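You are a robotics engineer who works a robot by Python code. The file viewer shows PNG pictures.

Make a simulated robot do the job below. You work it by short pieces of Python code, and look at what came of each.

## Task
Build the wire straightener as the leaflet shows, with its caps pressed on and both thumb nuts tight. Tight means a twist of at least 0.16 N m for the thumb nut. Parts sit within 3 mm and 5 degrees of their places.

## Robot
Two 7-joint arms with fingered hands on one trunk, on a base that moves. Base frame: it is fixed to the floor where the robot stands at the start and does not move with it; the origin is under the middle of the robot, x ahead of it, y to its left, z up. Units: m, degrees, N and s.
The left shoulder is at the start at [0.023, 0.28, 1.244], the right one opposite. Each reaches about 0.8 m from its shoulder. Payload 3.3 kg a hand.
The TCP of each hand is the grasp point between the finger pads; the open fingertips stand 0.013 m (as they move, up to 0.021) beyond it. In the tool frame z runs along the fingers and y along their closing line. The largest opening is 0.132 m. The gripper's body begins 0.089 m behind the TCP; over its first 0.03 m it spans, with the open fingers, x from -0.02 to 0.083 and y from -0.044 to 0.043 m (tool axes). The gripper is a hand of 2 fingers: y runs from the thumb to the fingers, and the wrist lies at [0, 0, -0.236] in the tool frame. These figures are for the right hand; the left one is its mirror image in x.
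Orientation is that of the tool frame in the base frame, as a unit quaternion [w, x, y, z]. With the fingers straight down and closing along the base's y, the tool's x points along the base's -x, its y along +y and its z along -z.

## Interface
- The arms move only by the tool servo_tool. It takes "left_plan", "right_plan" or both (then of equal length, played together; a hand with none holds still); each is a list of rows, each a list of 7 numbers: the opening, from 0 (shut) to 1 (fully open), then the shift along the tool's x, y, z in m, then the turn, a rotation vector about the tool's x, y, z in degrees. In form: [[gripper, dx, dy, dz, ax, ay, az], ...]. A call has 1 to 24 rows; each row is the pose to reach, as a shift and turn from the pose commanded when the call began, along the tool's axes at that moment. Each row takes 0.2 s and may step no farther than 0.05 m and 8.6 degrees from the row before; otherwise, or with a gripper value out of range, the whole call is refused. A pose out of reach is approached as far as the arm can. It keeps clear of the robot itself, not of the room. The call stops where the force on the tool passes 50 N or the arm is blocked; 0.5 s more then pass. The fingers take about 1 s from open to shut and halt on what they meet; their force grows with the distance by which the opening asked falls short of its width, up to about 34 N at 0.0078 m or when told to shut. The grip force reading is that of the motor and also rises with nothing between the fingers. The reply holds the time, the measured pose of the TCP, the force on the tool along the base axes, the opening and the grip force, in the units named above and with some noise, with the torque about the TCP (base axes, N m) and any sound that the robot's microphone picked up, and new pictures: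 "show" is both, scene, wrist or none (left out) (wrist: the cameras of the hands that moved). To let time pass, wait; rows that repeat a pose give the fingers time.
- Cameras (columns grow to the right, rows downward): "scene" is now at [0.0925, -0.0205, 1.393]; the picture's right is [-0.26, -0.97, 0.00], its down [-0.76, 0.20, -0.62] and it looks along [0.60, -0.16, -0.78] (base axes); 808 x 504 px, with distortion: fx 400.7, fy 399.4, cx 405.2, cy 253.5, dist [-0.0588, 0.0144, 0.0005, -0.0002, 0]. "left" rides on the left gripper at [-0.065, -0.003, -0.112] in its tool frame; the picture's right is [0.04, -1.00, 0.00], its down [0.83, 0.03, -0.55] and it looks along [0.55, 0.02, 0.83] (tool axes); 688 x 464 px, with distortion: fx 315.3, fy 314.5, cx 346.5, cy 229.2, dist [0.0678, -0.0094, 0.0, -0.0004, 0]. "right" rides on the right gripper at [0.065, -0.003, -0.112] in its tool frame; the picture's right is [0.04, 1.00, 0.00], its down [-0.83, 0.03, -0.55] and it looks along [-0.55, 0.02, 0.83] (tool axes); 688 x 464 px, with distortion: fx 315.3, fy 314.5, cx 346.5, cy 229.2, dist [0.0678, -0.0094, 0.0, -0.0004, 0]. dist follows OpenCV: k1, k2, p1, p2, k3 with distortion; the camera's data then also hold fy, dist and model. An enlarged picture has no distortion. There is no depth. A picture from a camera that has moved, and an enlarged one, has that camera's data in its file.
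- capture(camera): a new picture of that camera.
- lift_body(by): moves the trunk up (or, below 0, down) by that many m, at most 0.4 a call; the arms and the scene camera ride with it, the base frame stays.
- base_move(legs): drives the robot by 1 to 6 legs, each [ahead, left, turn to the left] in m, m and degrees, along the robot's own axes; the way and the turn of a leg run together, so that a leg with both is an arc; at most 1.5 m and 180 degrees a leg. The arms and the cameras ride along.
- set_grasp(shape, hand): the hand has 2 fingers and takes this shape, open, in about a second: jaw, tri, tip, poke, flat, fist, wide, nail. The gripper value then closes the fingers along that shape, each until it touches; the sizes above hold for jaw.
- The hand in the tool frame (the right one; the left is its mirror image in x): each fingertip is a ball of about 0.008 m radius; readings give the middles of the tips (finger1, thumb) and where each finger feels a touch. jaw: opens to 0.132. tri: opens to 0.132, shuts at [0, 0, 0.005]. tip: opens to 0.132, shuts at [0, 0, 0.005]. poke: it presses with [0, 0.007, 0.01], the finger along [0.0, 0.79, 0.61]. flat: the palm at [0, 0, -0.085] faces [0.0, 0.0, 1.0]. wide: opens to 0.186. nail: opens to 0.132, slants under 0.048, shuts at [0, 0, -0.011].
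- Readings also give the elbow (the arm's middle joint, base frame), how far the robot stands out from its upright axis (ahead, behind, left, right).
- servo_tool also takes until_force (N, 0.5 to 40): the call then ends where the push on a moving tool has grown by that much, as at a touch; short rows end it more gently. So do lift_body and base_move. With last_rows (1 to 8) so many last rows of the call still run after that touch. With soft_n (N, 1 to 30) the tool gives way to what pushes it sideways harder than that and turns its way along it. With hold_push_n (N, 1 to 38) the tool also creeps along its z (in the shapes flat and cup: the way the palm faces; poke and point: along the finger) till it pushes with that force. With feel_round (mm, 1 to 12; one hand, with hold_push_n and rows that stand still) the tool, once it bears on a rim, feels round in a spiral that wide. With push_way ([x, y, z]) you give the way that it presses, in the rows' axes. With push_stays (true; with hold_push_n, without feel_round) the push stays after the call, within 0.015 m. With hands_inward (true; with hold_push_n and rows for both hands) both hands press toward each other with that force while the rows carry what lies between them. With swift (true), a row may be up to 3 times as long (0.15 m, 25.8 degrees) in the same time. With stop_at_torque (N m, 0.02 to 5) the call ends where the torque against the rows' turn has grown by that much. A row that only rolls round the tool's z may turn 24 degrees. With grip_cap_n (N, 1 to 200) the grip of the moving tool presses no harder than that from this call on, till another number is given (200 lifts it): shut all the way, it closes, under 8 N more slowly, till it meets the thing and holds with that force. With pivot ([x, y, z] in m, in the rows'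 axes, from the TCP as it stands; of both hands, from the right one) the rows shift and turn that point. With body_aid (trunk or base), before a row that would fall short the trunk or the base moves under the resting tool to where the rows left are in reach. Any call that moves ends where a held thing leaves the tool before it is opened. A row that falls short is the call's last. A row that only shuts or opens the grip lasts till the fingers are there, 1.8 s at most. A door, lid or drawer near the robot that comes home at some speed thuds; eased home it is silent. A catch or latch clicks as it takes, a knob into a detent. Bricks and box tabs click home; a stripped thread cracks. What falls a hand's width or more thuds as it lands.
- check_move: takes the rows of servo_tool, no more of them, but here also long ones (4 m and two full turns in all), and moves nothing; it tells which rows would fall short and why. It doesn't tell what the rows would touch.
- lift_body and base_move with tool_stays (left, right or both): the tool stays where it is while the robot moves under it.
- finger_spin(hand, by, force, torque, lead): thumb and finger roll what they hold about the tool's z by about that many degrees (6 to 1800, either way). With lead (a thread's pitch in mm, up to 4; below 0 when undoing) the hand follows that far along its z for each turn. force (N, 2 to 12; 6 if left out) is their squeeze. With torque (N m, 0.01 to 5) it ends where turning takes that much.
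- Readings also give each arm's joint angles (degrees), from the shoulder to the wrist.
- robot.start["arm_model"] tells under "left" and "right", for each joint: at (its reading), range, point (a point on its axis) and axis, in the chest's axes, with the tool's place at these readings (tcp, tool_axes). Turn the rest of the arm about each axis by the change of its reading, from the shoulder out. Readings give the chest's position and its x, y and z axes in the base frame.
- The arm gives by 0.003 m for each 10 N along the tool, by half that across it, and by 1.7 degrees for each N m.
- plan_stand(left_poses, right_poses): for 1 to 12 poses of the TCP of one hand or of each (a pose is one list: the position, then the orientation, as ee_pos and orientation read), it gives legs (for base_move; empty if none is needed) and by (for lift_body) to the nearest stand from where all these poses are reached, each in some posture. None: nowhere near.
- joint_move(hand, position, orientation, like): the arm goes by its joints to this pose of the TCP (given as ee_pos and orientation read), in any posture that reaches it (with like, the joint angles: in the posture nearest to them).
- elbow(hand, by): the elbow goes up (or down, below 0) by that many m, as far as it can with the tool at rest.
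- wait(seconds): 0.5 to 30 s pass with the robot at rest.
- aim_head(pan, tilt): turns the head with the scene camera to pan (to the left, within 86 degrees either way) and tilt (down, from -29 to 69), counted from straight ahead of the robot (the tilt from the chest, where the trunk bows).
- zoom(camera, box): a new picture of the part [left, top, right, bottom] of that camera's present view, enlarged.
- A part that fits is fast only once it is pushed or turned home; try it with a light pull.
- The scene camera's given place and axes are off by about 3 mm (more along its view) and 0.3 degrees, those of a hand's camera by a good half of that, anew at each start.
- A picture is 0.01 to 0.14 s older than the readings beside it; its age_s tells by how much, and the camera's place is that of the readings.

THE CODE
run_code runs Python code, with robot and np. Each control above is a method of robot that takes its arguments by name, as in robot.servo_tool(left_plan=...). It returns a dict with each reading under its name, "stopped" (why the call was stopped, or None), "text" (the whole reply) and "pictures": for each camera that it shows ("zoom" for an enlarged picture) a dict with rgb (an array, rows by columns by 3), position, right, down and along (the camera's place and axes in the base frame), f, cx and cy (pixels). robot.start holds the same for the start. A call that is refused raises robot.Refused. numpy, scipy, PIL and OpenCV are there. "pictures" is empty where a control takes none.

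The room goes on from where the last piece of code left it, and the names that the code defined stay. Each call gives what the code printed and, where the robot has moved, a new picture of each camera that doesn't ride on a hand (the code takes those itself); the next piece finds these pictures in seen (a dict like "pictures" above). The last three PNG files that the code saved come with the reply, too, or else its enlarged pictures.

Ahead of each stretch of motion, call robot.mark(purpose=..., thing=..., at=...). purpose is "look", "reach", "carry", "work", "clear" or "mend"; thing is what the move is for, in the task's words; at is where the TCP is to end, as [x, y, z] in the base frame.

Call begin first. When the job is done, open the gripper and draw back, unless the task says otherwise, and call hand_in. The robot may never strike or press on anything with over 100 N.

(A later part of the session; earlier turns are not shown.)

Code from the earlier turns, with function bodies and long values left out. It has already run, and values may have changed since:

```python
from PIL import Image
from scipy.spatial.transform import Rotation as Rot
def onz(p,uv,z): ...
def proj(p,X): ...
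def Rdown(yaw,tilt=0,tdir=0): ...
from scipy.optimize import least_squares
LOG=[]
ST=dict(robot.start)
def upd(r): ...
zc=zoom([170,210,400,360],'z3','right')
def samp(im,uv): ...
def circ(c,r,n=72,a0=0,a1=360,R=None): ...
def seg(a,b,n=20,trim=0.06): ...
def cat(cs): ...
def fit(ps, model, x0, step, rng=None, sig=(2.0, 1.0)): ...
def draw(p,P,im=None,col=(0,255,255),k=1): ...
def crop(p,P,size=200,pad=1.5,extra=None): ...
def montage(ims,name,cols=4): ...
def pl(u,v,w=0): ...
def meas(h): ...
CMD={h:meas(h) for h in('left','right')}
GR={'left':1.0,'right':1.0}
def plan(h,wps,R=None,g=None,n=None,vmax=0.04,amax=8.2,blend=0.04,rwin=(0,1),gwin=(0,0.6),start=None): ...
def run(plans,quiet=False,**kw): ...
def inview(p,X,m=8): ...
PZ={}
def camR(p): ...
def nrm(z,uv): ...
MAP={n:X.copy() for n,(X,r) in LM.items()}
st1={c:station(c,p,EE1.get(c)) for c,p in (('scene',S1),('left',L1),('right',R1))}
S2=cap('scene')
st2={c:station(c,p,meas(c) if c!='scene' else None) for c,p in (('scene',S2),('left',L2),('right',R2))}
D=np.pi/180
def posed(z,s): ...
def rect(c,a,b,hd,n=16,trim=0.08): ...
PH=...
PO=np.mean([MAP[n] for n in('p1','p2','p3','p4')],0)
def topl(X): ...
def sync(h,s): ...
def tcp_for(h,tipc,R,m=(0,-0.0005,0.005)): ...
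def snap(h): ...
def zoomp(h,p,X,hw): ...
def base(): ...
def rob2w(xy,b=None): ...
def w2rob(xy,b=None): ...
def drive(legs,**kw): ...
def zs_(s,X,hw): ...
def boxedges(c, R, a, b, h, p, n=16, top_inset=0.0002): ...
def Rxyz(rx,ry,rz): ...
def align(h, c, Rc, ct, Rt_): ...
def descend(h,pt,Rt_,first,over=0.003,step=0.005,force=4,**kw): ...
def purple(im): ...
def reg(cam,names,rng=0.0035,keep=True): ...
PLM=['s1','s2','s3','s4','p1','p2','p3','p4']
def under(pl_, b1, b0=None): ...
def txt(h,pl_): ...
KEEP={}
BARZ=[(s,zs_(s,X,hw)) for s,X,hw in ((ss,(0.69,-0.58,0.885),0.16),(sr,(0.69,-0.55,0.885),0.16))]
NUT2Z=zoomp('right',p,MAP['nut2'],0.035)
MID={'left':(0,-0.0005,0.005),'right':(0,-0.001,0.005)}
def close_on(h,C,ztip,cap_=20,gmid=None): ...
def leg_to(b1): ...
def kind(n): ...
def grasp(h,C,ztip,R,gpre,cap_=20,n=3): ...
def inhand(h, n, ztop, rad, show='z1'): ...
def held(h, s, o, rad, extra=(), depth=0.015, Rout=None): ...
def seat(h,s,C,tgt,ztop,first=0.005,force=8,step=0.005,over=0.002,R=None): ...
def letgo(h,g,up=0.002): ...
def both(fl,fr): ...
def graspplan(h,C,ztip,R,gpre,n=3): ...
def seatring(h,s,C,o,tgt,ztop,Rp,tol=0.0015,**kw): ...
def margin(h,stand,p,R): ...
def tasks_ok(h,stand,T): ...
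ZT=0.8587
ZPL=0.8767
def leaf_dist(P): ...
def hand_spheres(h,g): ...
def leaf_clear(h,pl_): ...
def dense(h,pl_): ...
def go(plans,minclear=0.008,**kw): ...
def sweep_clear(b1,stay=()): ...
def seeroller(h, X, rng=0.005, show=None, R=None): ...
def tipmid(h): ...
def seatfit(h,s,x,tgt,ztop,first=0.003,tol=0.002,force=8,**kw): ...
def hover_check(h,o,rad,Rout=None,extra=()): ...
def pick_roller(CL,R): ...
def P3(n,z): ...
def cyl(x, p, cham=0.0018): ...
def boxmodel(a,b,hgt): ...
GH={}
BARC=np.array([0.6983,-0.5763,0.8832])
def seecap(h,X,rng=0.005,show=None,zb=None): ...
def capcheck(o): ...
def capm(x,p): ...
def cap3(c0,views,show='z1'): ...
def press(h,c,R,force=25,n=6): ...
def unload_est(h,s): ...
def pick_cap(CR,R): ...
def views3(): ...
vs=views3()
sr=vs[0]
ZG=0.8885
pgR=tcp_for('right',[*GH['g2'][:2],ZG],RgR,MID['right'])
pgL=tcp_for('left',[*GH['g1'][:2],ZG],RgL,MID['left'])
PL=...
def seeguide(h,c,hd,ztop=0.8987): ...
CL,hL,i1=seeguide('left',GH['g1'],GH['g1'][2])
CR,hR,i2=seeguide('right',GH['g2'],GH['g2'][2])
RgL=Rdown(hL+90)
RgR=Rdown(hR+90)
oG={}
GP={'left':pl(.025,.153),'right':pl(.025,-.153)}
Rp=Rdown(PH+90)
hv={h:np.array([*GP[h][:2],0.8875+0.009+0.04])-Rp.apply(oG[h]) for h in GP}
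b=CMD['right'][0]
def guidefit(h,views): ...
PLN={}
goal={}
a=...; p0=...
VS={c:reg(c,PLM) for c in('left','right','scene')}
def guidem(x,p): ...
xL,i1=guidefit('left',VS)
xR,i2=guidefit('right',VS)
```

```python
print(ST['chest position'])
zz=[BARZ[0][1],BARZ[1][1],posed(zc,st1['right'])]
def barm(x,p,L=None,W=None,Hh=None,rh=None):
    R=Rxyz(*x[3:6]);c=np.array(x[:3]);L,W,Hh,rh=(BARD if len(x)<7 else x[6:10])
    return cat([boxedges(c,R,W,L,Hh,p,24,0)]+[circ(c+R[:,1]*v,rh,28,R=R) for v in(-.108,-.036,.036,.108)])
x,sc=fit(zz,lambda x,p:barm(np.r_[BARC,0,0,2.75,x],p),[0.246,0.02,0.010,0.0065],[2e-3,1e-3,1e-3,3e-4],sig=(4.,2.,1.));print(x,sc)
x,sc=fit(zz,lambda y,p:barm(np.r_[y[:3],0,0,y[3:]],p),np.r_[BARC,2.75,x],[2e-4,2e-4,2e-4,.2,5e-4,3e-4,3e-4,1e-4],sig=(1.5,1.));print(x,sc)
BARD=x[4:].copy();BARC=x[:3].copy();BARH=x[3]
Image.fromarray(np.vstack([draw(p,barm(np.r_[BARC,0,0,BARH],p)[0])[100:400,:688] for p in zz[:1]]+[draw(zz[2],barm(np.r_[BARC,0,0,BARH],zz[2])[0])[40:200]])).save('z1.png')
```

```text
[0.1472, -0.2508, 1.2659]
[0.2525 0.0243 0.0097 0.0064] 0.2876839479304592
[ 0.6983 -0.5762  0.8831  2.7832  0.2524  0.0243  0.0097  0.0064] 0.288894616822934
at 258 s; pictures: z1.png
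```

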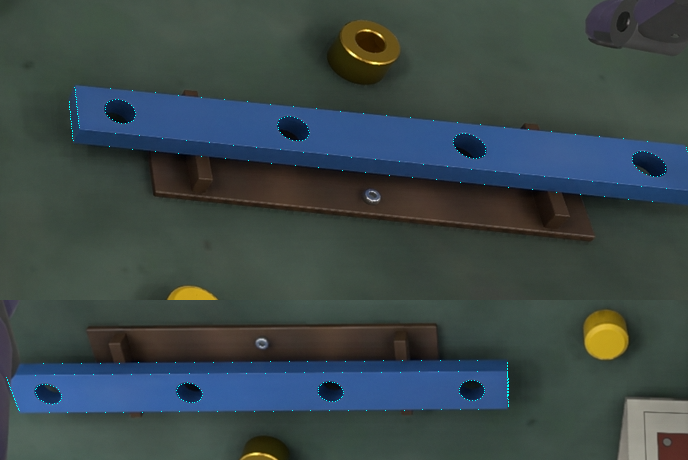

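```python
robot.mark(purpose='clear',thing='guide blocks',at=[0.474,-0.47,0.96])
r=run({h:[(0.30,CMD[h][0]+[0,0,0.0015],CMD[h][1])] for h in('left','right')},quiet=True)
bE=np.array([0.175,-0.31,12.0]);ZB=0.8793
RgR=Rdown(BARH+90);pgR=tcp_for('right',[*BARC[:2],ZB],RgR,MID['right'])
robot.mark(purpose='reach',thing='bar',at=[float(v) for v in pgR])
a=CMD['left'][0];b=CMD['right'][0];dth=bE[2]-base()[2]
PR=np.r_[rob2w(w2rob(pgR,bE)),0.955];PLf=np.r_[rob2w((0.33,0.23)),0.995]
r=go(both(lambda n:plan('left',[[a[0],a[1],0.98],PLf],Rdown(90-dth),0.32,n=n,rwin=(0.4,1),blend=0.03),
          lambda n:plan('right',[[b[0],b[1],0.965],PR],Rdown(BARH+90-dth),0.29,n=n,rwin=(0.4,1),blend=0.025,vmax=0.042)))
sc_=sweep_clear(bE);print(sc_);assert min(v[0] for v in sc_.values())>0.03
drive([leg_to(bE)])
CMD['right']=snap('right')[1]
r=go({'right':plan('right',[pgR+[0,0,0.045],pgR+[0,0,0.026]],RgR,0.29,n=3,blend=0.015)})
sr=reg('right',PLM);ss=reg('scene',PLM)
def barfit(views,c0,hd,show='z1',free=True):
    zz=[];c0=np.array(c0);ax=np.array([-np.sin(hd*D),np.cos(hd*D),0])
    for s in views:
        for v in(-.108,-.036,.036,.108):
            X=c0+ax*v
            if inview(s['pp'],X,15):
                z=zs_(s,X,0.032)
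                if purple(samp(z['rgb'],proj(z,circ(X,0.008,24)[0]).astype(np.float32))).mean()<0.3:
                    col=samp(z['rgb'],proj(z,circ(X,0.0095,24)[0]).astype(np.float32)).astype(int)
                    if ((col[:,2]>col[:,0]+25)).mean()>0.55: z['v']=v;z['name']=s['cam'];zz.append(z)
    def m(x,p):
        R=Rxyz(*x[3:6]);c=np.array(x[:3]);v=p['v'];e=R[:,1];cs=[circ(c+e*v,BARD[3],48,R=R)]
        for sg in(1,-1): cs.append(seg(c+sg*R[:,0]*BARD[1]/2+e*(v-.016),c+sg*R[:,0]*BARD[1]/2+e*(v+.016),12,0))
        return cat(cs)
    obs=[]
    for z in zz:
        X=c0+ax*z['v'];y,sc=fit(z,lambda y,p:m(np.r_[y[0],y[1],c0[2],0,0,hd],p),c0[:2],[2e-4,2e-4],rng=0.005,sig=(2.,1.))
        obs.append((z,nrm(z,proj(z,np.r_[y,c0[2]]+ax*z['v'])[0])))
    def res(x):
        R=Rxyz(*x[3:6]);out=[]
        for z,nn in obs:
            Y=(x[:3]+R[:,1]*z['v']-z['position'])@camR(z);out.append((Y[:2]/Y[2]-nn)*Y[2]/.00015)
        return np.r_[np.concatenate(out),(x[:3]-c0)/.003,x[3]/1.5,x[4]/.5,(x[5]-hd)/3]
    r=least_squares(res,np.r_[c0,0,0,hd],x_scale=[1e-3]*3+[1]*3,loss='soft_l1');x=r.x
    print('bar',x,[(z['name'],z['v']) for z in zz],'res',(np.abs(r.fun[:-6]).max()*.15).round(2))
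    if show: montage([crop(z,m(x,z)[0],200,1.2,'%s %d'%(z['name'],z['v']*1000)) for z in zz],show,min(6,len(zz)))
    return x
xb=barfit([sr,ss],BARC,BARH);print(sr['tool'][1].T@(xb[:3]-sr['tool'][0]))
```

```text
t=261.4 stopped=None
 left p=[0.4555 0.0024 0.9966] yaw=81.2 z=[-0.    -0.003] F=[-0.4, -0.4, 0.4] T=[0.02, -0.01, 0.01] open=0.0423 grip=0.0 q=[120.1, 31.2, -121.6, 123.7, -63.5, 12.4, -13.6]
 right p=[ 0.6143 -0.5858  0.9583] yaw=84.0 z=[ 0.003 -0.   ] F=[-0.1, 0.8, -0.1] T=[-0.03, 0.01, -0.01] open=0.0393 grip=0.1 q=[108.2, 36.0, -125.9, 79.7, -67.1, 18.0, -37.8]
 | left joints allow a turn about the tool's z of: [160.0, -180.0]
 | right joints allow a turn about the tool's z of: [220.0, -140.0]
{'left': (0.242, array([ 0.451, -0.015,  0.997])), 'right': (0.158, array([ 0.698, -0.572,  0.958]))}
base [ 0.177  -0.3097 12.1   ] None []
t=264.1 stopped=None
 right p=[ 0.6985 -0.5764  0.9104] yaw=93.1 z=[0. 0.] F=[-0.6, 0.4, -0.7] T=[0.01, 0.0, 0.0] open=0.0393 grip=0.0 q=[101.2, 36.1, -124.3, 76.6, -64.2, 14.3, -39.6]
 | right joints allow a turn about the tool's z of: [220.0, -140.0]
right reg d [0.1 0.3 0.3] [ 0.02  0.01 -0.02] ['s3'] max res 0.00 tool [ 0.6977 -0.5758  0.9109]
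scene reg d [ 0.  -0.3  0. ] [-0.    0.01  0.01] ['s1', 's2', 's3', 's4', 'p1', 'p2', 'p3', 'p4'] max res 0.07 tool 
bar [ 0.6984 -0.5762  0.883  -0.0634 -0.0003  2.7092] [('right', -0.036), ('right', 0.036), ('right', 0.108), ('scene', -0.108), ('scene', 0.036), ('scene', 0.108)] res 0.26
[ 0.0004 -0.0007  0.0279]
at 264 s; pictures: scene, z1.png
```

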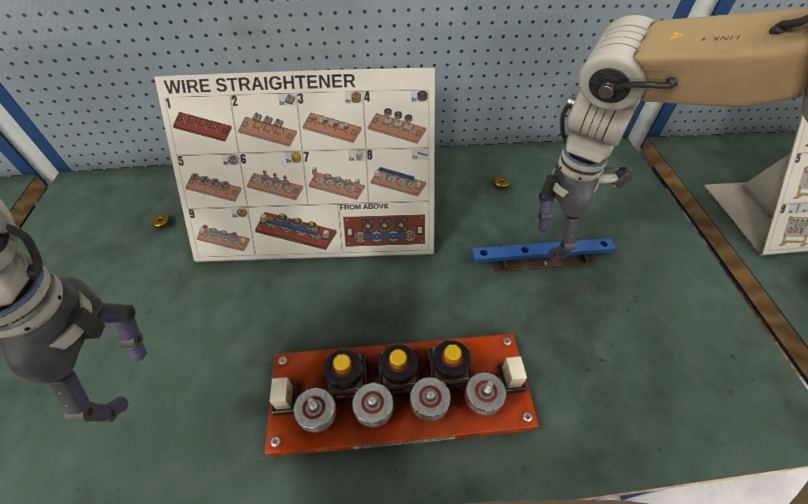

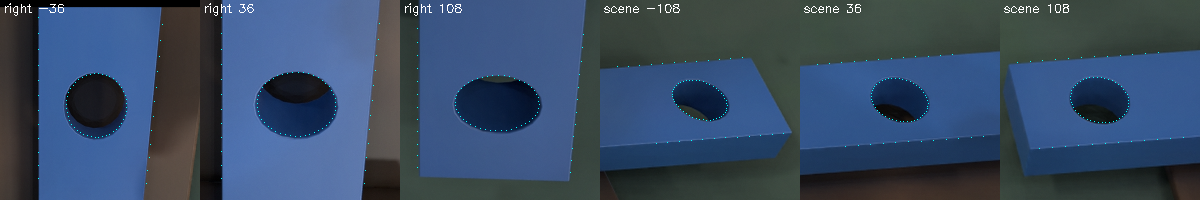

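```python
sync('right',sr)
r=go({'right':graspplan('right',xb[:3],ZB,RgR,0.245)},grip_cap_n=20)
sr=reg('right',PLM);ss=reg('scene',PLM)
xb=barfit([sr,ss],xb[:3],BARH,None);oB=sr['tool'][1].T@(xb[:3]-sr['tool'][0]);print(oB,ST['right_fingertips'])
assert 0.017<ST['right_opening']<0.026 and abs(oB[0])<0.002
sync('right',sr);Rp=Rdown(PH+90)
robot.mark(purpose='carry',thing='bar',at=[float(PO[0]),float(PO[1]),0.923])
hov=np.array([PO[0],PO[1],0.962])-Rp.apply(oB);p0=CMD['right'][0]
r=go({'right':plan('right',[[p0[0],p0[1],0.98],[hov[0],hov[1],0.98],hov],Rp,blend=0.045,vmax=0.036)})
sr=reg('right',PLM);ss=reg('scene',PLM);sl=reg('left',PLM)
xb=barfit([sr,ss,sl],sr['tool'][0]+sr['tool'][1]@oB,PH);print(sr['tool'][1].T@(xb[:3]-sr['tool'][0]),(topl(xb[:3])*1000).round(1))
```

```text
t=266.4 stopped=None
 right p=[ 0.6983 -0.5765  0.8844] yaw=92.6 z=[0. 0.] F=[-0.6, -0.2, -0.8] T=[0.0, 0.04, 0.0] open=0.0204 grip=19.9 q=[97.2, 35.2, -124.5, 74.0, -61.4, 13.1, -39.8]
 | right_touch: [[-0.0002, 0.0114, 0.0048], [-0.0001, -0.0112, 0.0036]]
 | right joints allow a turn about the tool's z of: [220.0, -140.0]
right reg d [ 0.2  0.2 -0. ] [ 0.01 -0.01 -0.02] ['s3'] max res 0.00 tool [ 0.6976 -0.5759  0.8837]
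scene reg d [-0.  -0.4  0.1] [0.   0.   0.01] ['s1', 's2', 's3', 's4', 'p1', 'p2', 'p3', 'p4'] max res 0.08 tool 
bar [ 0.6978 -0.5762  0.8831 -0.0585 -0.0003  2.6772] [('right', -0.036), ('right', 0.036), ('right', 0.108), ('scene', -0.108), ('scene', 0.036), ('scene', 0.108)] res 0.26
[ 0.0004 -0.0002  0.0005] [[-0.0004, 0.0168, 0.0054], [0.0005, -0.0166, 0.0042]]
t=270.7 stopped=None
 right p=[ 0.4398 -0.3183  0.9624] yaw=92.9 z=[-0.001 -0.001] F=[0.5, -0.1, -2.5] T=[0.0, -0.03, 0.01] open=0.0198 grip=20.2 q=[106.8, -1.8, -105.9, 118.6, -68.1, 6.6, 38.6]
 | right_touch: [[-0.0003, 0.0123, 0.0044], [0.0002, -0.012, 0.0044]]
 | right joints allow a turn about the tool's z of: [130.0, -210.0]
right reg d [-0.2 -0.4 -0.6] [-0.05  0.02  0.  ] ['s2'] max res 0.01 tool [ 0.4396 -0.3192  0.9617]
  drop p1
scene reg d [ 0.  -0.2  0. ] [-0.01  0.01  0.01] ['s1', 's2', 's3', 's4'] max res 0.05 tool 
left reg d [-0.   0.8 -0.4] [ 0.06 -0.04 -0.03] ['s1', 's2', 's3'] max res 0.03 tool [ 0.4492 -0.0145  0.9956]
bar [ 0.4396 -0.3194  0.9589 -0.0559 -0.0003  3.0375] [('right', -0.036), ('right', 0.036), ('right', 0.108), ('scene', -0.108), ('scene', -0.036), ('scene', 0.036), ('scene', 0.108), ('left', 0.036), ('left', 0.108)] res 0.26
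[0.0002 0.     0.0028] [-1.8 -1.4 81.4]
at 271 s; pictures: scene, z1.png
```

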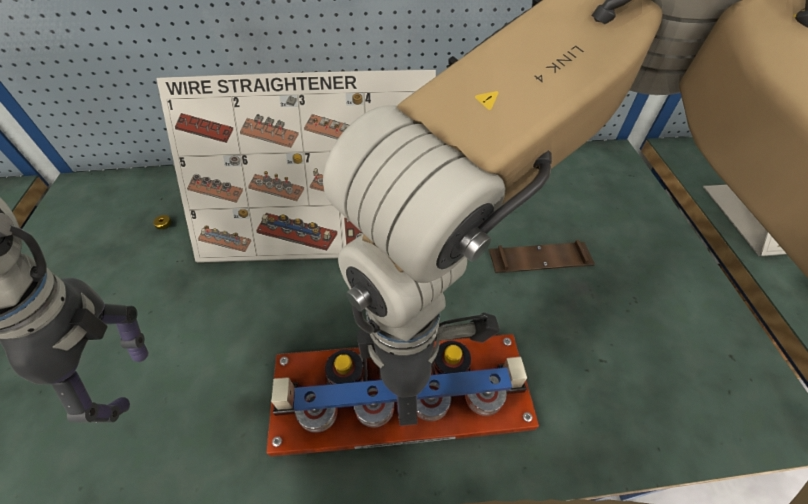

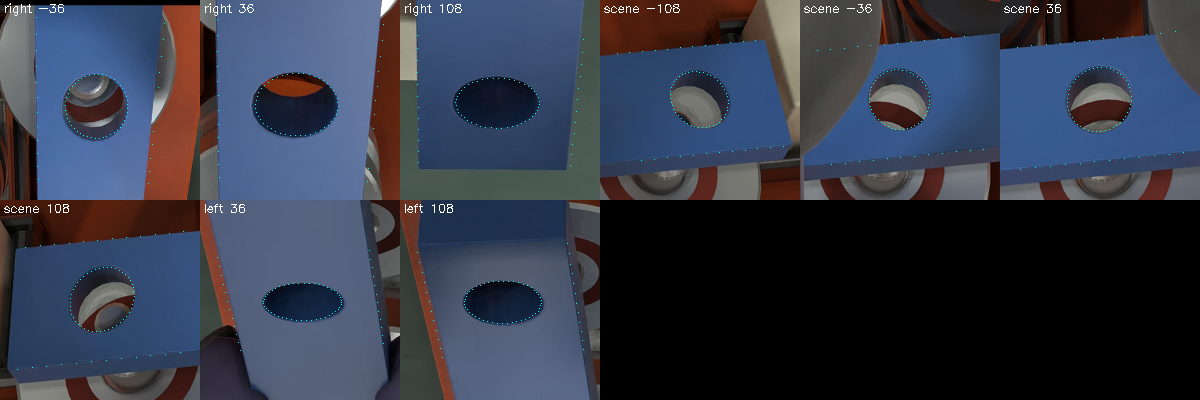

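```python
sync('right',sr);oB=sr['tool'][1].T@(xb[:3]-sr['tool'][0])
pt,Rt_=align('right',xb[:3],Rxyz(*xb[3:6]),[PO[0],PO[1],0.9229],Rxyz(0,0,PH))
r=descend('right',pt,Rt_,0.006,over=0.002,step=0.004,force=7)
sr=reg('right',['s1','s2','s3','s4','p1','p4']);ss=reg('scene',['s1','s2','s3','s4','p1','p4']);sl=reg('left',['s1','s2','s3','s4','p1','p4'])
c0=sr['tool'][0]+sr['tool'][1]@oB;print(c0)
Image.fromarray(zs_(sl,pl(0,.05,.04),0.09)['rgb']).save('z1.png');Image.fromarray(zs_(ss,pl(0,0,.04),0.17)['rgb']).save('z2.png')
```

```text
t=273.3 stopped=None
 right p=[ 0.4427 -0.3174  0.9268] yaw=92.9 z=[-0.001 -0.001] F=[0.1, 0.5, 2.8] T=[0.02, 0.05, -0.03] open=0.0198 grip=19.6 q=[101.6, -3.2, -110.3, 115.3, -66.6, 1.2, 36.0]
 | right_touch: [[0.0, 0.0123, 0.005], [0.0001, -0.0118, 0.0042]]
 | right joints allow a turn about the tool's z of: [140.0, -210.0]
  z left to go: 1.1 mm
right reg d [-0.2 -0.4 -0.6] [-0.05  0.02  0.  ] ['s2'] max res 0.01 tool [ 0.4417 -0.3178  0.9255]
scene reg d [ 0.1 -0.3  0.1] [-0.01  0.02  0.01] ['s1', 's2', 's3', 's4', 'p1', 'p4'] max res 0.06 tool 
left reg d [ 0.   0.7 -0.4] [ 0.07 -0.04 -0.04] ['s1', 's2'] max res 0.02 tool [ 0.4491 -0.0144  0.9956]
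[ 0.4417 -0.318   0.9227]
at 273 s; pictures: scene, z1.png, z2.png
```

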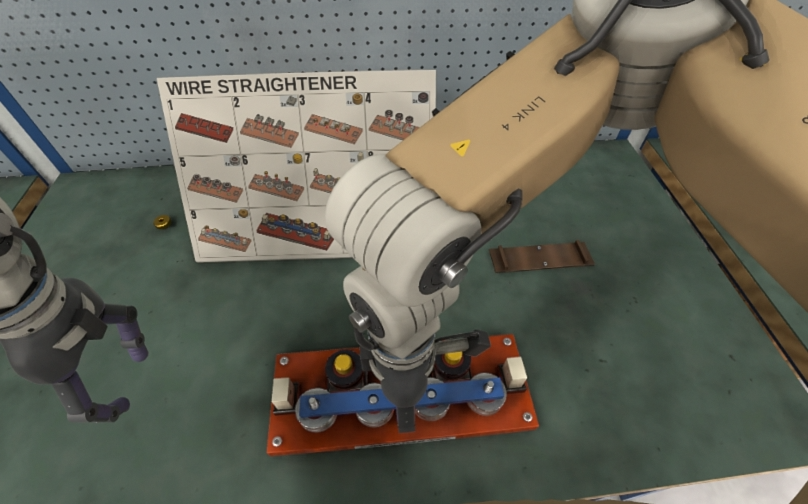

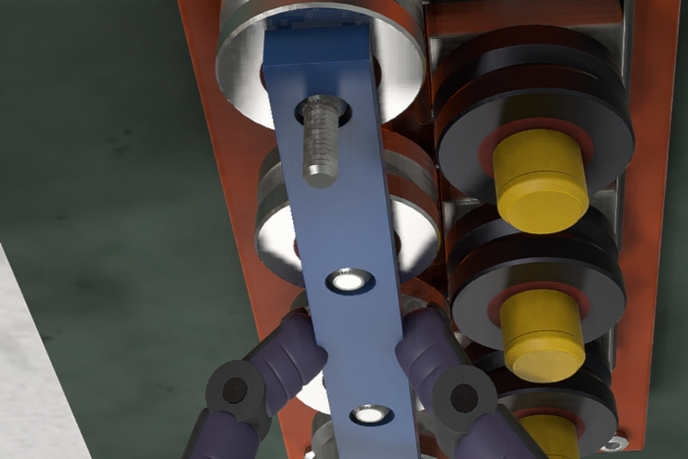

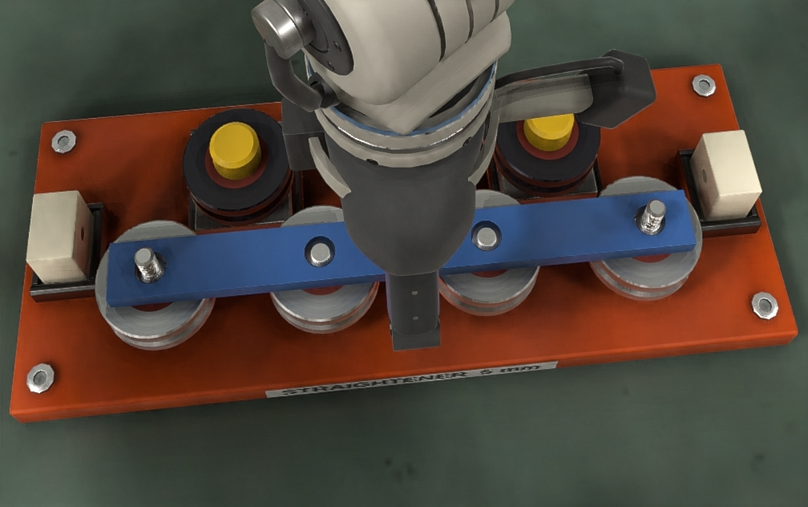

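```python
def nutm(x,p,dims=None):
    # x: top centre, tilt; dims: outer radius, height, hole radius
    Ro,Hh,rh=dims if dims is not None else NUTD
    R=Rxyz(x[3],x[4],0);c=np.array(x[:3]);d=R.T@(np.array(p['position'])-c);az=np.degrees(np.arctan2(d[1],d[0]))
    return cat([circ(c,rh,40,R=R),circ(c-R[:,2]*0.0005,Ro,64,R=R),circ(c-R[:,2]*(Hh-0.0005),Ro,24,az-75,az+75,R=R)])
ims=[]
for n in('nut2','nut1'):
    zz=[zs_(ss,MAP[n],0.04)]+[posed(PZ[c,n],st1[c]) for c in('scene','right') if (c,n) in PZ and n=='nut2']+([NUT2Z] if n=='nut2' else [])+[z for (c,m,i),(s,z) in KEEP.items() if m==n and (c=='scene' or n=='nut2')]
    y,sc=fit(zz,lambda y,p:nutm([y[0],y[1],0.8707,0,0],p,(0.0145,0.012,0.0045)),MAP[n][:2],[5e-4,5e-4],rng=0.008,sig=(3.,))
    y,sc=fit(zz,lambda y,p:nutm([y[0],y[1],y[2],0,0],p,y[3:]),np.r_[y,0.8707,0.0145,0.012,0.0045],[2e-4,2e-4,4e-4,2e-4,4e-4,2e-4],sig=(2.,1.));print(n,y,sc)
    MAP[n]=y[:3].copy();ims+=[crop(p,nutm([*y[:3],0,0],p,y[3:])[0],170,1.3) for p in zz]
    if n=='nut2': NUTD=y[3:].copy()
montage(ims,'z1',8)
print(ST['chest position'])
```

```text
nut2 [ 0.8839 -0.5395  0.8741  0.015   0.0094  0.0043] 0.23714736451727347
nut1 [0.8056 0.1217 0.876  0.0149 0.0107 0.0043] 0.26567169575144545
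[0.1838, -0.3102, 1.2667]
at 273 s; pictures: z1.png
```

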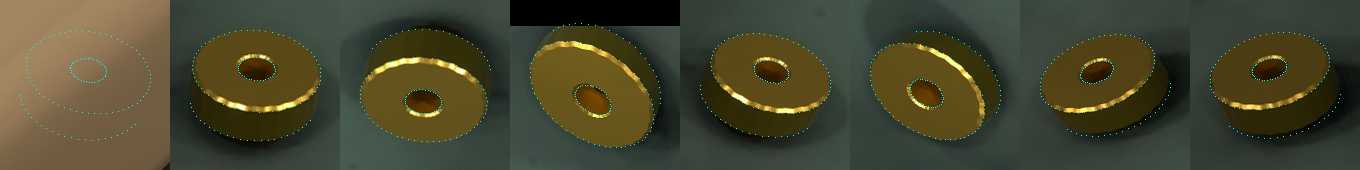

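```python
zz=[NUT2Z,posed(PZ['scene','nut2'],st1['scene']),zs_(ss,MAP['nut1'],0.04)]
ims=[crop(p,np.array([X+[0.016,0,0],X-[0.016,0,0.015],X+[0,.016,0],X-[0,.016,0]]),400,1.3) for p,X in zip(zz,[MAP['nut2'],MAP['nut2'],MAP['nut1']])]
ims=[np.clip(i*1.6,0,255).astype(np.uint8) for i in ims];montage(ims,'z1',3)
```

```text
at 273 s; pictures: z1.png
```

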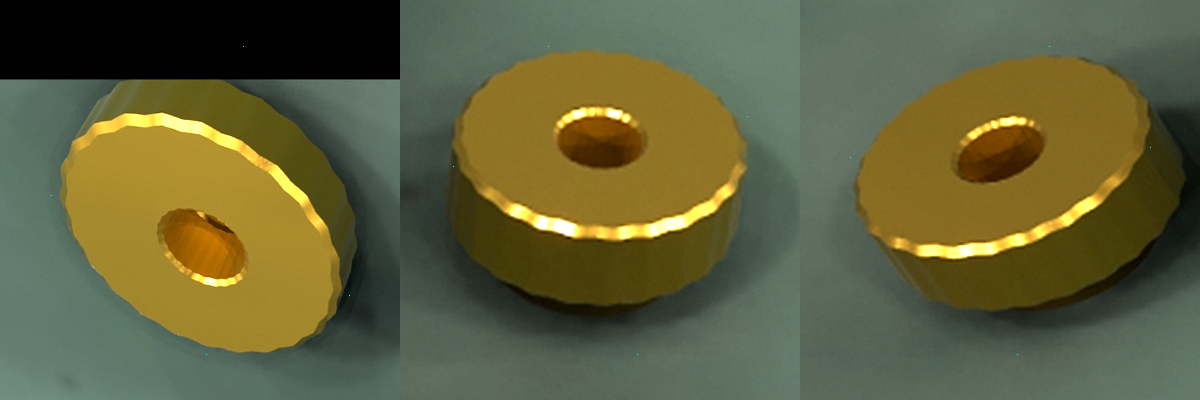

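```python
NUTD=np.array([0.015,0.0094,0.0043])
zz=[zs_(ss,MAP['nut1'],0.04)]+[z for (c,m,i),(s,z) in KEEP.items() if m=='nut1' and c=='scene']
y,sc=fit(zz,lambda y,p:nutm([y[0],y[1],0.8741,0,0],p),MAP['nut1'][:2]+[0.003,0.002],[3e-4,3e-4],rng=0.005,sig=(2.,1.));MAP['nut1']=np.r_[y,0.8741];print(MAP['nut1'],sc)
print('edge',[onz(posed(S2,st2['scene']),uv,ZT) for uv in((800,372),(600,452),(480,498))])
ZN=0.8695
for b1 in ([0.175,-0.42,55],[0.175,-0.45,50],[0.175,-0.46,45],[0.175,-0.44,52],[0.175,-0.48,50]):
    b1=np.array(b1)
    for tilt in (0,):
        Rn=Rdown(70);N=np.r_[MAP['nut2'][:2],ZN+0.005]
        start=np.r_[rob2w((0.38,-0.33),b1),0.97]
        a=[(0.3,start,Rdown(100)),(0.3,(start+N)/2+[0.02,0,0.01],Rn),(0.3,N+[0,0,0.028],Rn),(0.3,N,Rn),(0.3,N+[0,0,0.035],Rn),(0.3,start,Rdown(100))]
        S=rob2w((0.023,-0.28),b1)
        print(b1,'dist %.3f'%np.linalg.norm(S-N[:2]),start.round(2),txt('right',[(0.3,CMD['right'][0]+[0,0,0.05],CMD['right'][1])]+under(a,b1))[:160])
```

```text
[0.8074 0.1232 0.8741] 0.280592557792537
edge [array([ 0.334 , -0.8656,  0.8587]), array([ 0.3219, -0.5255,  0.8587]), array([ 0.3154, -0.3629,  0.8587])]
[ 0.175 -0.42  55.   ] dist 0.467 [ 0.66 -0.3   0.97] every row is in reach
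[ 0.175 -0.45  50.   ] dist 0.485 [ 0.67 -0.37  0.97] every row is in reach
[ 0.175 -0.46  45.   ] dist 0.505 [ 0.68 -0.42  0.97] every row is in reach
[ 0.175 -0.44  52.   ] dist 0.477 [ 0.67 -0.34  0.97] every row is in reach
[ 0.175 -0.48  50.   ] dist 0.490 [ 0.67 -0.4   0.97] every row is in reach
at 273 s; pictures: scene, 2567_zoom.png
```

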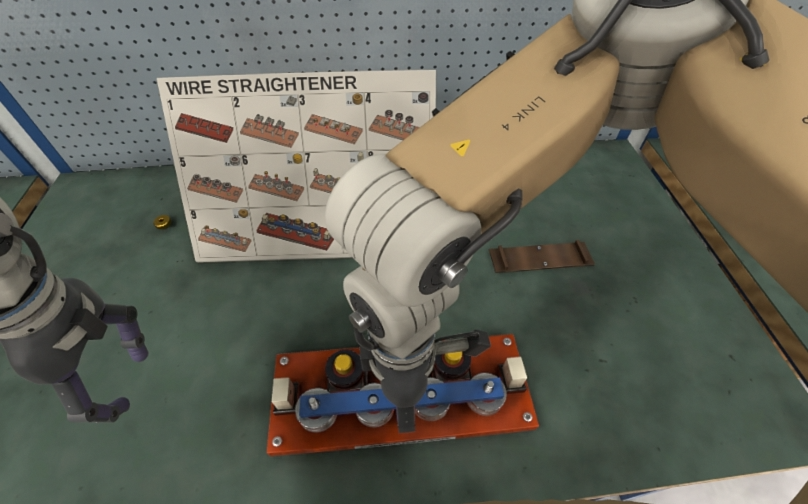

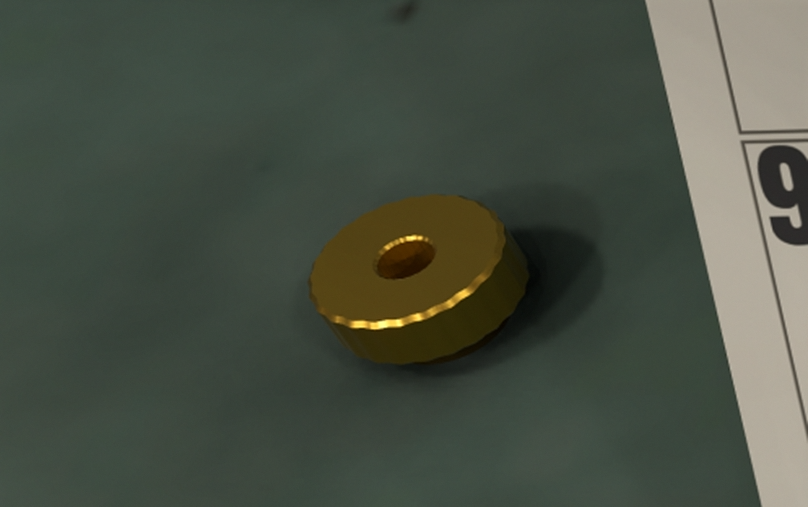

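```python
robot.mark(purpose='clear',thing='bar',at=[0.442,-0.318,0.975])
p0,R0=CMD['right']
r=run({'right':[(0.235,p0+[0,0,0.003],R0)]},quiet=True)
bF=np.array([0.175,-0.44,52.0]);dth=bF[2]-base()[2]
RgR=Rdown(85);pgR=tcp_for('right',[*MAP['nut2'][:2],ZN],RgR,MID['right'])
robot.mark(purpose='reach',thing='thumb nut',at=[float(v) for v in pgR])
p0=CMD['right'][0];P=np.r_[rob2w((0.29,-0.52)),0.935]
r=go({'right':plan('right',[[p0[0],p0[1],0.978],np.r_[rob2w((0.33,-0.22)),0.975],P],Rdown(85-dth),0.6,rwin=(0.2,1),gwin=(0.3,1),blend=0.04,vmax=0.046)})
r=upd(robot.set_grasp(shape='tip',hand='right'));GR['right']=1.0;print(ST['right_opening'],ST['right_fingertips'])
sc_=sweep_clear(bF);print(sc_);assert min(v[0] for v in sc_.values())>0.03
drive([leg_to(bF)])
CMD['right']=snap('right')[1]
r=go({'right':plan('right',[pgR+[-0.02,0,0.04],pgR+[0,0,0.028]],RgR,0.32,gwin=(0,0.9),blend=0.03,n=6)})
def seenut(h,X,rng=0.005,show=None):
    p,T=snap(h);X=np.array(X,float);z=zoomp(h,p,X-[0,0,.004],0.035);CMD[h]=T
    m=lambda x,p:nutm([x[0],x[1],X[2],0,0],p,NUTD*[x[2] if len(x)>2 else 1,1,x[2] if len(x)>2 else 1])
    x,sc=fit(z,m,X[:2],[3e-4,3e-4],rng=rng,sig=(3.,));x,sc=fit(z,m,np.r_[x,1],[1e-4,1e-4,.01],sig=(2.,1.))
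    C=np.array([x[0],x[1],X[2]]);o=T[1].inv().apply(C-T[0]);print('nut seen',C,'scale %.3f score %.2f'%(x[2],sc),'in tool',(o*1000).round(2))
    if show: Image.fromarray(draw(z,m(x,z)[0])).save(show+'.png')
    return C,o
CR,_=seenut('right',MAP['nut2'],show='z1');print(ST['right_fingertips'],ST['chest position'])
```

```text
t=278.0 stopped=None
 right p=[ 0.5702 -0.7569  0.9365] yaw=45.4 z=[-0.001 -0.003] F=[0.3, -0.4, 0.5] T=[-0.02, 0.01, -0.01] open=0.0781 grip=0.1 q=[117.1, 79.4, -127.2, 104.1, -78.1, 1.7, -10.0]
 | right joints allow a turn about the tool's z of: [180.0, -160.0]
0.1284 [[-0.0001, 0.0747, 0.0044], [0.0004, -0.0741, 0.0047]]
{'left': (0.245, array([ 0.198, -0.04 ,  0.995])), 'right': (0.091, array([ 0.764, -0.53 ,  0.937]))}
base [ 0.1748 -0.4454 51.9   ] None []
t=283.0 stopped=None
 right p=[ 0.8838 -0.5415  0.9026] yaw=85.2 z=[0. 0.] F=[0.1, 0.7, 0.0] T=[-0.02, 0.02, 0.01] open=0.0444 grip=4.9 q=[96.2, 61.3, -124.3, 53.1, -67.1, 19.3, -38.4]
 | right joints allow a turn about the tool's z of: [220.0, -140.0]
nut seen [ 0.8836 -0.5399  0.8741] scale 0.997 score 0.25 in tool [-1.57  0.22 27.79]
[[-0.0001, 0.0281, 0.0054], [0.0005, -0.0327, 0.0036]] [0.1799, -0.4397, 1.2707]
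at 283 s; pictures: scene, z1.png
```

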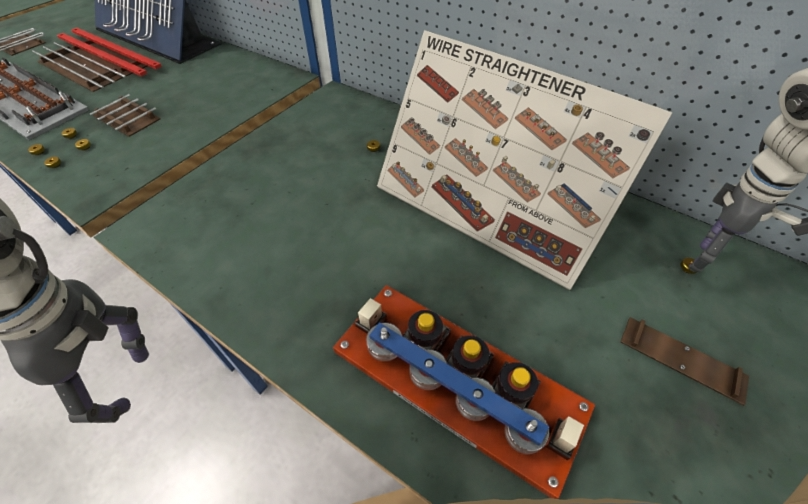

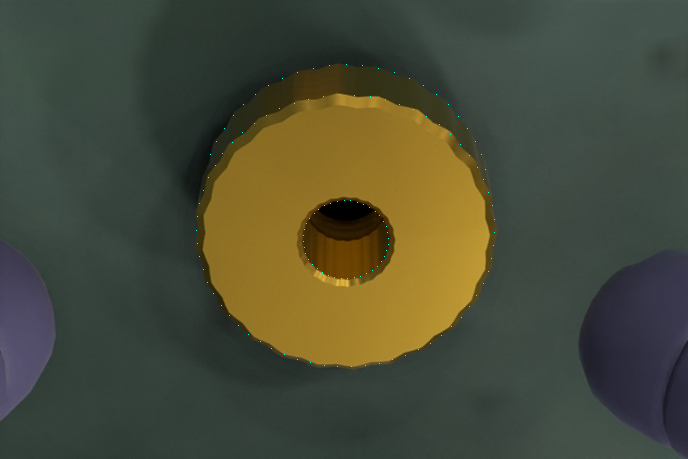

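```python
ZN=0.8700
r=go({'right':graspplan('right',CR,ZN,RgR,0.29)},grip_cap_n=12)
_,oR=seenut('right',np.r_[tipmid('right')[:2],0.8741],0.003,'z1');print(ST['right_fingertips'])
assert 0.024<ST['right_opening']<0.032
tgt=MAP['p4']
robot.mark(purpose='carry',thing='thumb nut',at=[float(tgt[0]),float(tgt[1]),0.955])
p0=CMD['right'][0];P=np.r_[rob2w((0.30,-0.47)),0.965]
r=go({'right':plan('right',[p0+[-0.01,0,0.04],P],Rdown(100),blend=0.04,vmax=0.042)})
bG=np.array([0.168,-0.17,-32.0])
sc_=sweep_clear(bG);print(sc_,leg_to(bG))
# where the hands pass on the way
b0=base()
for f in np.linspace(0,1,6): print([under([(0,*meas(h))],b0,b0+(bG-b0)*f)[0][1].round(2) for h in('left','right')])
```

```text
t=285.3 stopped=None
 right p=[ 0.8822 -0.5399  0.8759] yaw=85.1 z=[0. 0.] F=[-0.4, 0.1, 0.3] T=[-0.04, 0.03, 0.0] open=0.0251 grip=12.1 q=[91.0, 60.2, -123.3, 52.0, -62.8, 19.6, -36.8]
 | right_touch: [[0.0012, 0.0149, 0.0052], [-0.0005, -0.0144, 0.0038]]
 | right joints allow a turn about the tool's z of: [240.0, -140.0]
nut seen [ 0.8821 -0.5389  0.8741] scale 1.002 score 0.24 in tool [0.09 0.19 1.28]
[[0.0001, 0.0195, 0.005], [-0.0005, -0.0198, 0.004]]
t=287.0 stopped=None
 right p=[ 0.7303 -0.5008  0.9657] yaw=99.8 z=[ 0.003 -0.003] F=[-0.4, -0.6, -1.3] T=[0.02, 0.01, 0.02] open=0.0246 grip=12.0 q=[109.0, 76.0, -111.8, 112.2, -84.8, 2.2, -12.6]
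 | right_touch: [[0.0004, 0.0155, 0.0049], [-0.0006, -0.0143, 0.0031]]
 | right joints allow a turn about the tool's z of: [180.0, -160.0]
{'left': (0.142, array([ 0.572, -0.148,  0.997])), 'right': (0.081, array([ 0.172, -0.728,  0.966]))} [0.04485359362379901, 0.2981516130884241, -83.9]
[array([ 0.2 , -0.04,  1.  ]), array([ 0.73, -0.5 ,  0.97])]
[array([ 0.31, -0.01,  1.  ]), array([ 0.69, -0.6 ,  0.97])]
[array([ 0.41, -0.01,  1.  ]), array([ 0.6 , -0.69,  0.97])]
[array([ 0.5 , -0.04,  1.  ]), array([ 0.48, -0.74,  0.97])]
[array([ 0.55, -0.09,  1.  ]), array([ 0.33, -0.76,  0.97])]
[array([ 0.57, -0.15,  1.  ]), array([ 0.17, -0.73,  0.97])]
at 287 s; pictures: scene, z1.png
```

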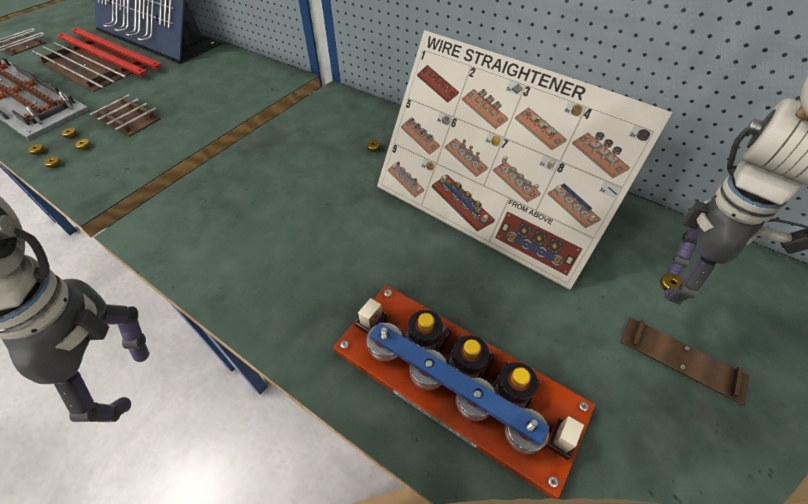

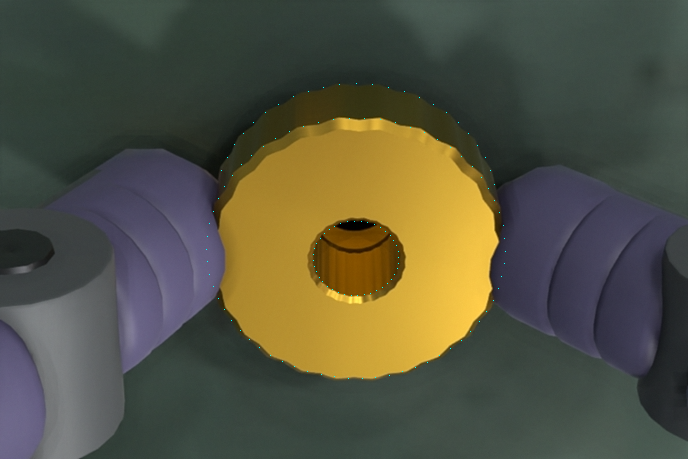

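```python
def nuthand(h,o,views=None,show='z1'):
    if views is None:
        p,T=snap(h);s=dict(cam=h,pp=p,tool=(T[0],T[1].as_matrix()));views=[s]
    s=views[0];c0=s['tool'][0]+s['tool'][1]@o;zz=[zs_(v,c0-[0,0,.004],0.035) for v in views]
    best=None
    for dz in(-0.002,0,0.002):
        x,sc=fit(zz,nutm,np.r_[c0+[0,0,dz],0,0],[3e-4,3e-4,5e-4,1,1],sig=(4.,2.,1.))
        if best is None or sc>best[1]: best=(x,sc)
    x=best[0];o2=s['tool'][1].T@(x[:3]-s['tool'][0]);print('nut',x,round(best[1],2),'in tool',(o2*1000).round(2))
    if show: montage([crop(p,nutm(x,p)[0],340,1.6) for p in zz],show,len(zz))
    return x,o2
x,o2=nuthand('right',oR,show=None)
assert abs(o2[2]-oR[2])<0.002 and abs(o2[0])<0.002
drive([leg_to(bG)])
CMD['right']=snap('right')[1];print(CMD['right'][0],ST['right_joint angles'])
for yaw in (10,40,70):
    Rp=Rdown(yaw);hov=np.array([tgt[0],tgt[1],tgt[2]+0.009+0.0154])-Rp.apply(oR)
    pl_=plan('right',[np.r_[rob2w((0.37,-0.3)),0.975],hov+[0,0,0.01],hov],Rp,blend=0.02,vmax=0.045)
    print(yaw,txt('right',pl_+[(0,hov-[0,0,0.028],Rp)]))
```

```text
nut [ 0.7302 -0.5005  0.9625  0.677  -1.2823] 0.24 in tool [-0.18  0.18  1.78]
base [  0.1677  -0.1664 -31.4   ] None ['cut short: leg 1']
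[ 0.1771 -0.7258  0.9639] [108.9, 76.0, -111.9, 112.0, -84.7, 2.3, -12.8]
10 every row is in reach
40 every row is in reach
70 every row is in reach
at 291 s; pictures: scene, 2593_zoom.png
```

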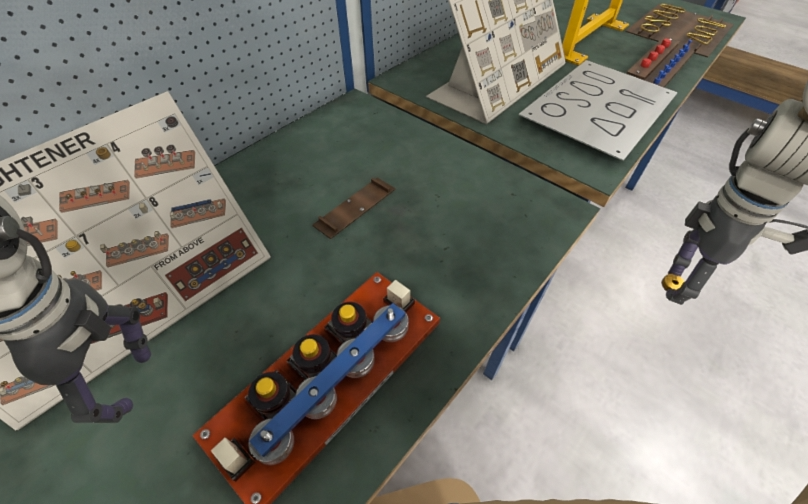

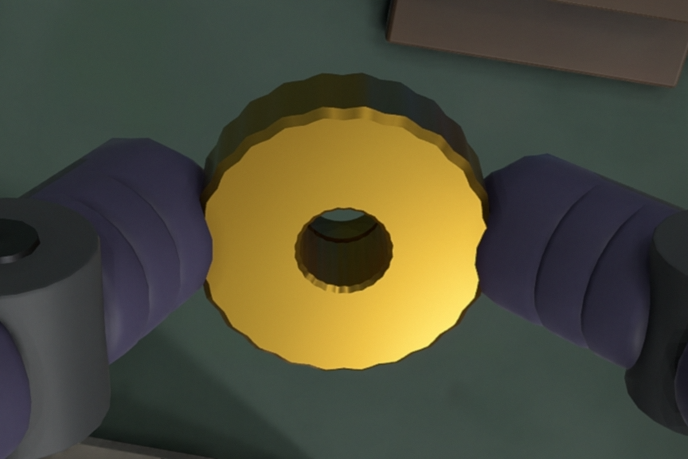

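```python
print([l for l in LOG[-1]['text'].split('\n') if not l.startswith(('left_','right_'))])
RgL=Rdown(90);pgL=tcp_for('left',[*MAP['nut1'][:2],ZN],RgL,MID['left'])
CMD['left']=snap('left')[1];Rp=Rdown(40);hov=np.array([tgt[0],tgt[1],tgt[2]+0.009+0.0154])-Rp.apply(oR)
g0=GR['left'];GR['left']=1.0
PL=both(lambda n:plan('left',[[0.655,0.07,0.95],[0.755,0.14,0.915],pgL+[-0.003,0.003,0.03]],RgL,0.32,n=n,gwin=(0,0.5),rwin=(0,0.7),blend=0.05,vmax=0.042),
        lambda n:plan('right',[np.r_[rob2w((0.37,-0.3)),0.975],hov+[0,0,0.01],hov],Rp,n=n,blend=0.02,vmax=0.045))
print(len(PL['left']),leaf_clear('left',dense('left',PL['left'])+[(0.3,pgL,RgL)]));GR['left']=g0
print(txt('left',PL['left']+[(0.3,pgL,RgL),(0.3,pgL+[0,0,0.035],RgL)]))
```

```text
['clock: 291.0', 'trunk travel left (down, up): [-0.552, 0.209]', 'robot x, y, heading: [0.1677, -0.1664, -31.4]', 'stands out: [0.397, 0.306, 0.478, 0.625]', 'chest position: [0.1712, -0.1723, 1.2705]', 'chest axes: [[0.8536, -0.5208, -0.0132], [0.5209, 0.8536, 0.0015], [0.0105, -0.0081, 0.9999]]', 'head pan, tilt: [-14.9, 51.3]', 'cut short: leg 1']
12 0.024267410867251676
every row is in reach
at 291 s; pictures: scene
```

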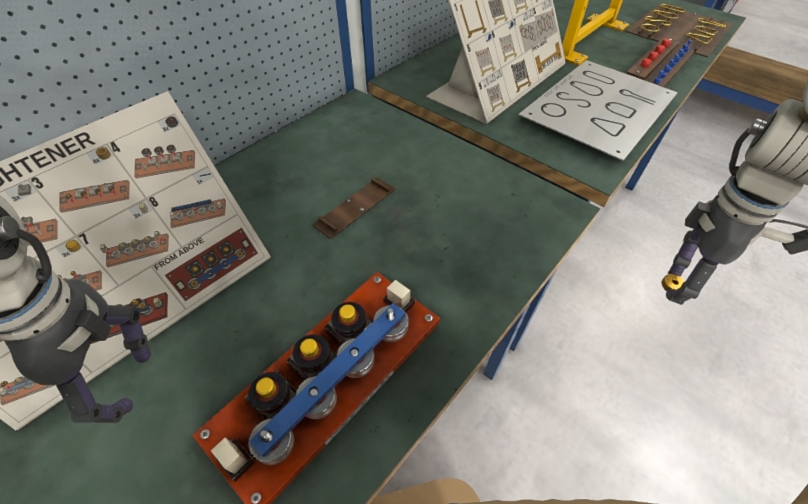

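```python
r=upd(robot.set_grasp(shape='tip',hand='left'));GR['left']=1.0
r=go(PL)
NL=['s1','s2','s3','s4','p1']
sr=reg('right',NL);ss=reg('scene',NL)
xn,oR=nuthand('right',oR,[sr,ss]);print('stud',tgt,ST['right_fingertips'])
CL,_=seenut('left',MAP['nut1'])
```

```text
t=295.4 stopped=None
 left p=[0.8034 0.1265 0.9027] yaw=90.0 z=[0.003 0.   ] F=[-0.2, -0.1, -0.9] T=[0.0, 0.0, -0.02] open=0.0420 grip=0.1 q=[98.4, 56.8, -126.5, 56.7, -66.2, 19.5, -55.9]
 right p=[ 0.4458 -0.4263  0.9658] yaw=40.0 z=[ 0.003 -0.001] F=[0.4, -0.4, -0.4] T=[-0.01, 0.0, 0.03] open=0.0246 grip=12.3 q=[106.8, 1.5, -112.1, 92.7, -67.7, 14.7, 19.5]
 | right_touch: [[-0.0002, 0.0134, 0.0053], [0.0008, -0.0147, 0.0055]]
 | left joints allow a turn about the tool's z of: [120.0, -240.0]
 | right joints allow a turn about the tool's z of: [160.0, -210.0]
right reg d [ 0.2 -0.9  0.1] [-0.06 -0.02  0.05] ['s1', 's3', 's4', 'p1'] max res 0.03 tool [ 0.4458 -0.427   0.9657]
scene reg d [ 0.2  0.2 -0. ] [ 0.01 -0.06  0.  ] ['s2', 's4', 'p1'] max res 0.02 tool 
nut [ 0.4463 -0.4276  0.9646  0.2301 -0.615 ] 0.18 in tool [ 0.03 -0.86  1.1 ]
stud [ 0.4465 -0.4259  0.9399] [[0.0003, 0.0187, 0.0052], [0.0005, -0.0198, 0.0048]]
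nut seen [0.8077 0.1236 0.8741] scale 0.996 score 0.25 in tool [ 2.74 -4.21 28.89]
at 295 s; pictures: scene, z1.png
```

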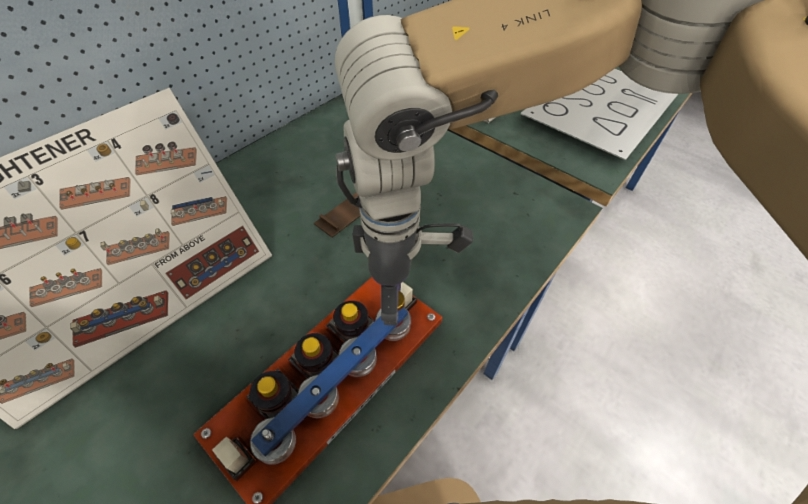

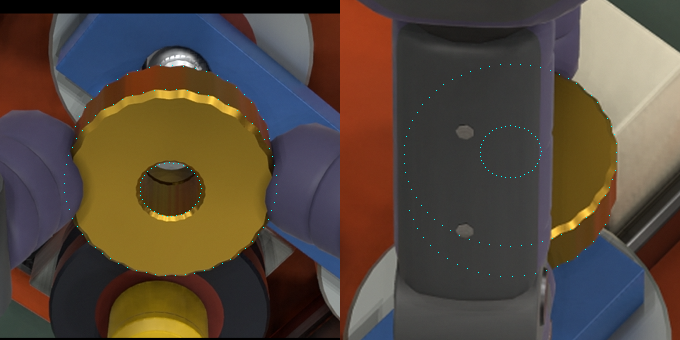

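```python
sync('right',sr)
pt,Rt_=align('right',xn[:3],np.eye(3),[tgt[0],tgt[1],0.9381],np.eye(3))
r=descend('right',pt,Rdown(40),0.005,over=0.001,step=0.003,force=4)
sr=reg('right',NL);ss=reg('scene',NL)
xn,oR=nuthand('right',oR,[sr,ss]);print('stud',tgt,ST['right_fingertips'])
```

```text
t=297.9 stopped=stopped in row 10 (right hand): the force on the tool changed by as much as was asked; the commanded pose now lies on the row's line, as far along as the tool got
 right p=[ 0.4474 -0.4247  0.9447] yaw=40.1 z=[-0.005  0.002] F=[-0.5, -0.8, 0.6] T=[-0.02, 0.0, 0.0] open=0.0246 grip=11.9 q=[103.8, 0.6, -113.5, 90.8, -66.5, 13.0, 18.7]
 | right_touch: [[0.0001, 0.0142, 0.0043], [0.0001, -0.0152, 0.0057]]
 | right joints allow a turn about the tool's z of: [160.0, -210.0]
 | stopped in row 10 (right hand): the force on the tool changed by as much as was asked; the commanded pose now lies on the row's line, as far along as the tool got
  z left to go: 5.5 mm
right reg d [-0.3 -0.3 -0.4] [-0.04 -0.03 -0.08] ['s1', 's3', 's4', 'p1'] max res 0.04 tool [ 0.446  -0.4251  0.944 ]
scene reg d [ 0.3  0.2 -0. ] [ 0.02 -0.07  0.01] ['s2', 's4', 'p1'] max res 0.02 tool 
nut [ 0.4465 -0.426   0.9433  0.0612 -0.3248] 0.18 in tool [ 0.17 -0.98  0.69]
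stud [ 0.4465 -0.4259  0.9399] [[0.0004, 0.0183, 0.0038], [0.0005, -0.0198, 0.0048]]
at 298 s; pictures: scene, z1.png
```

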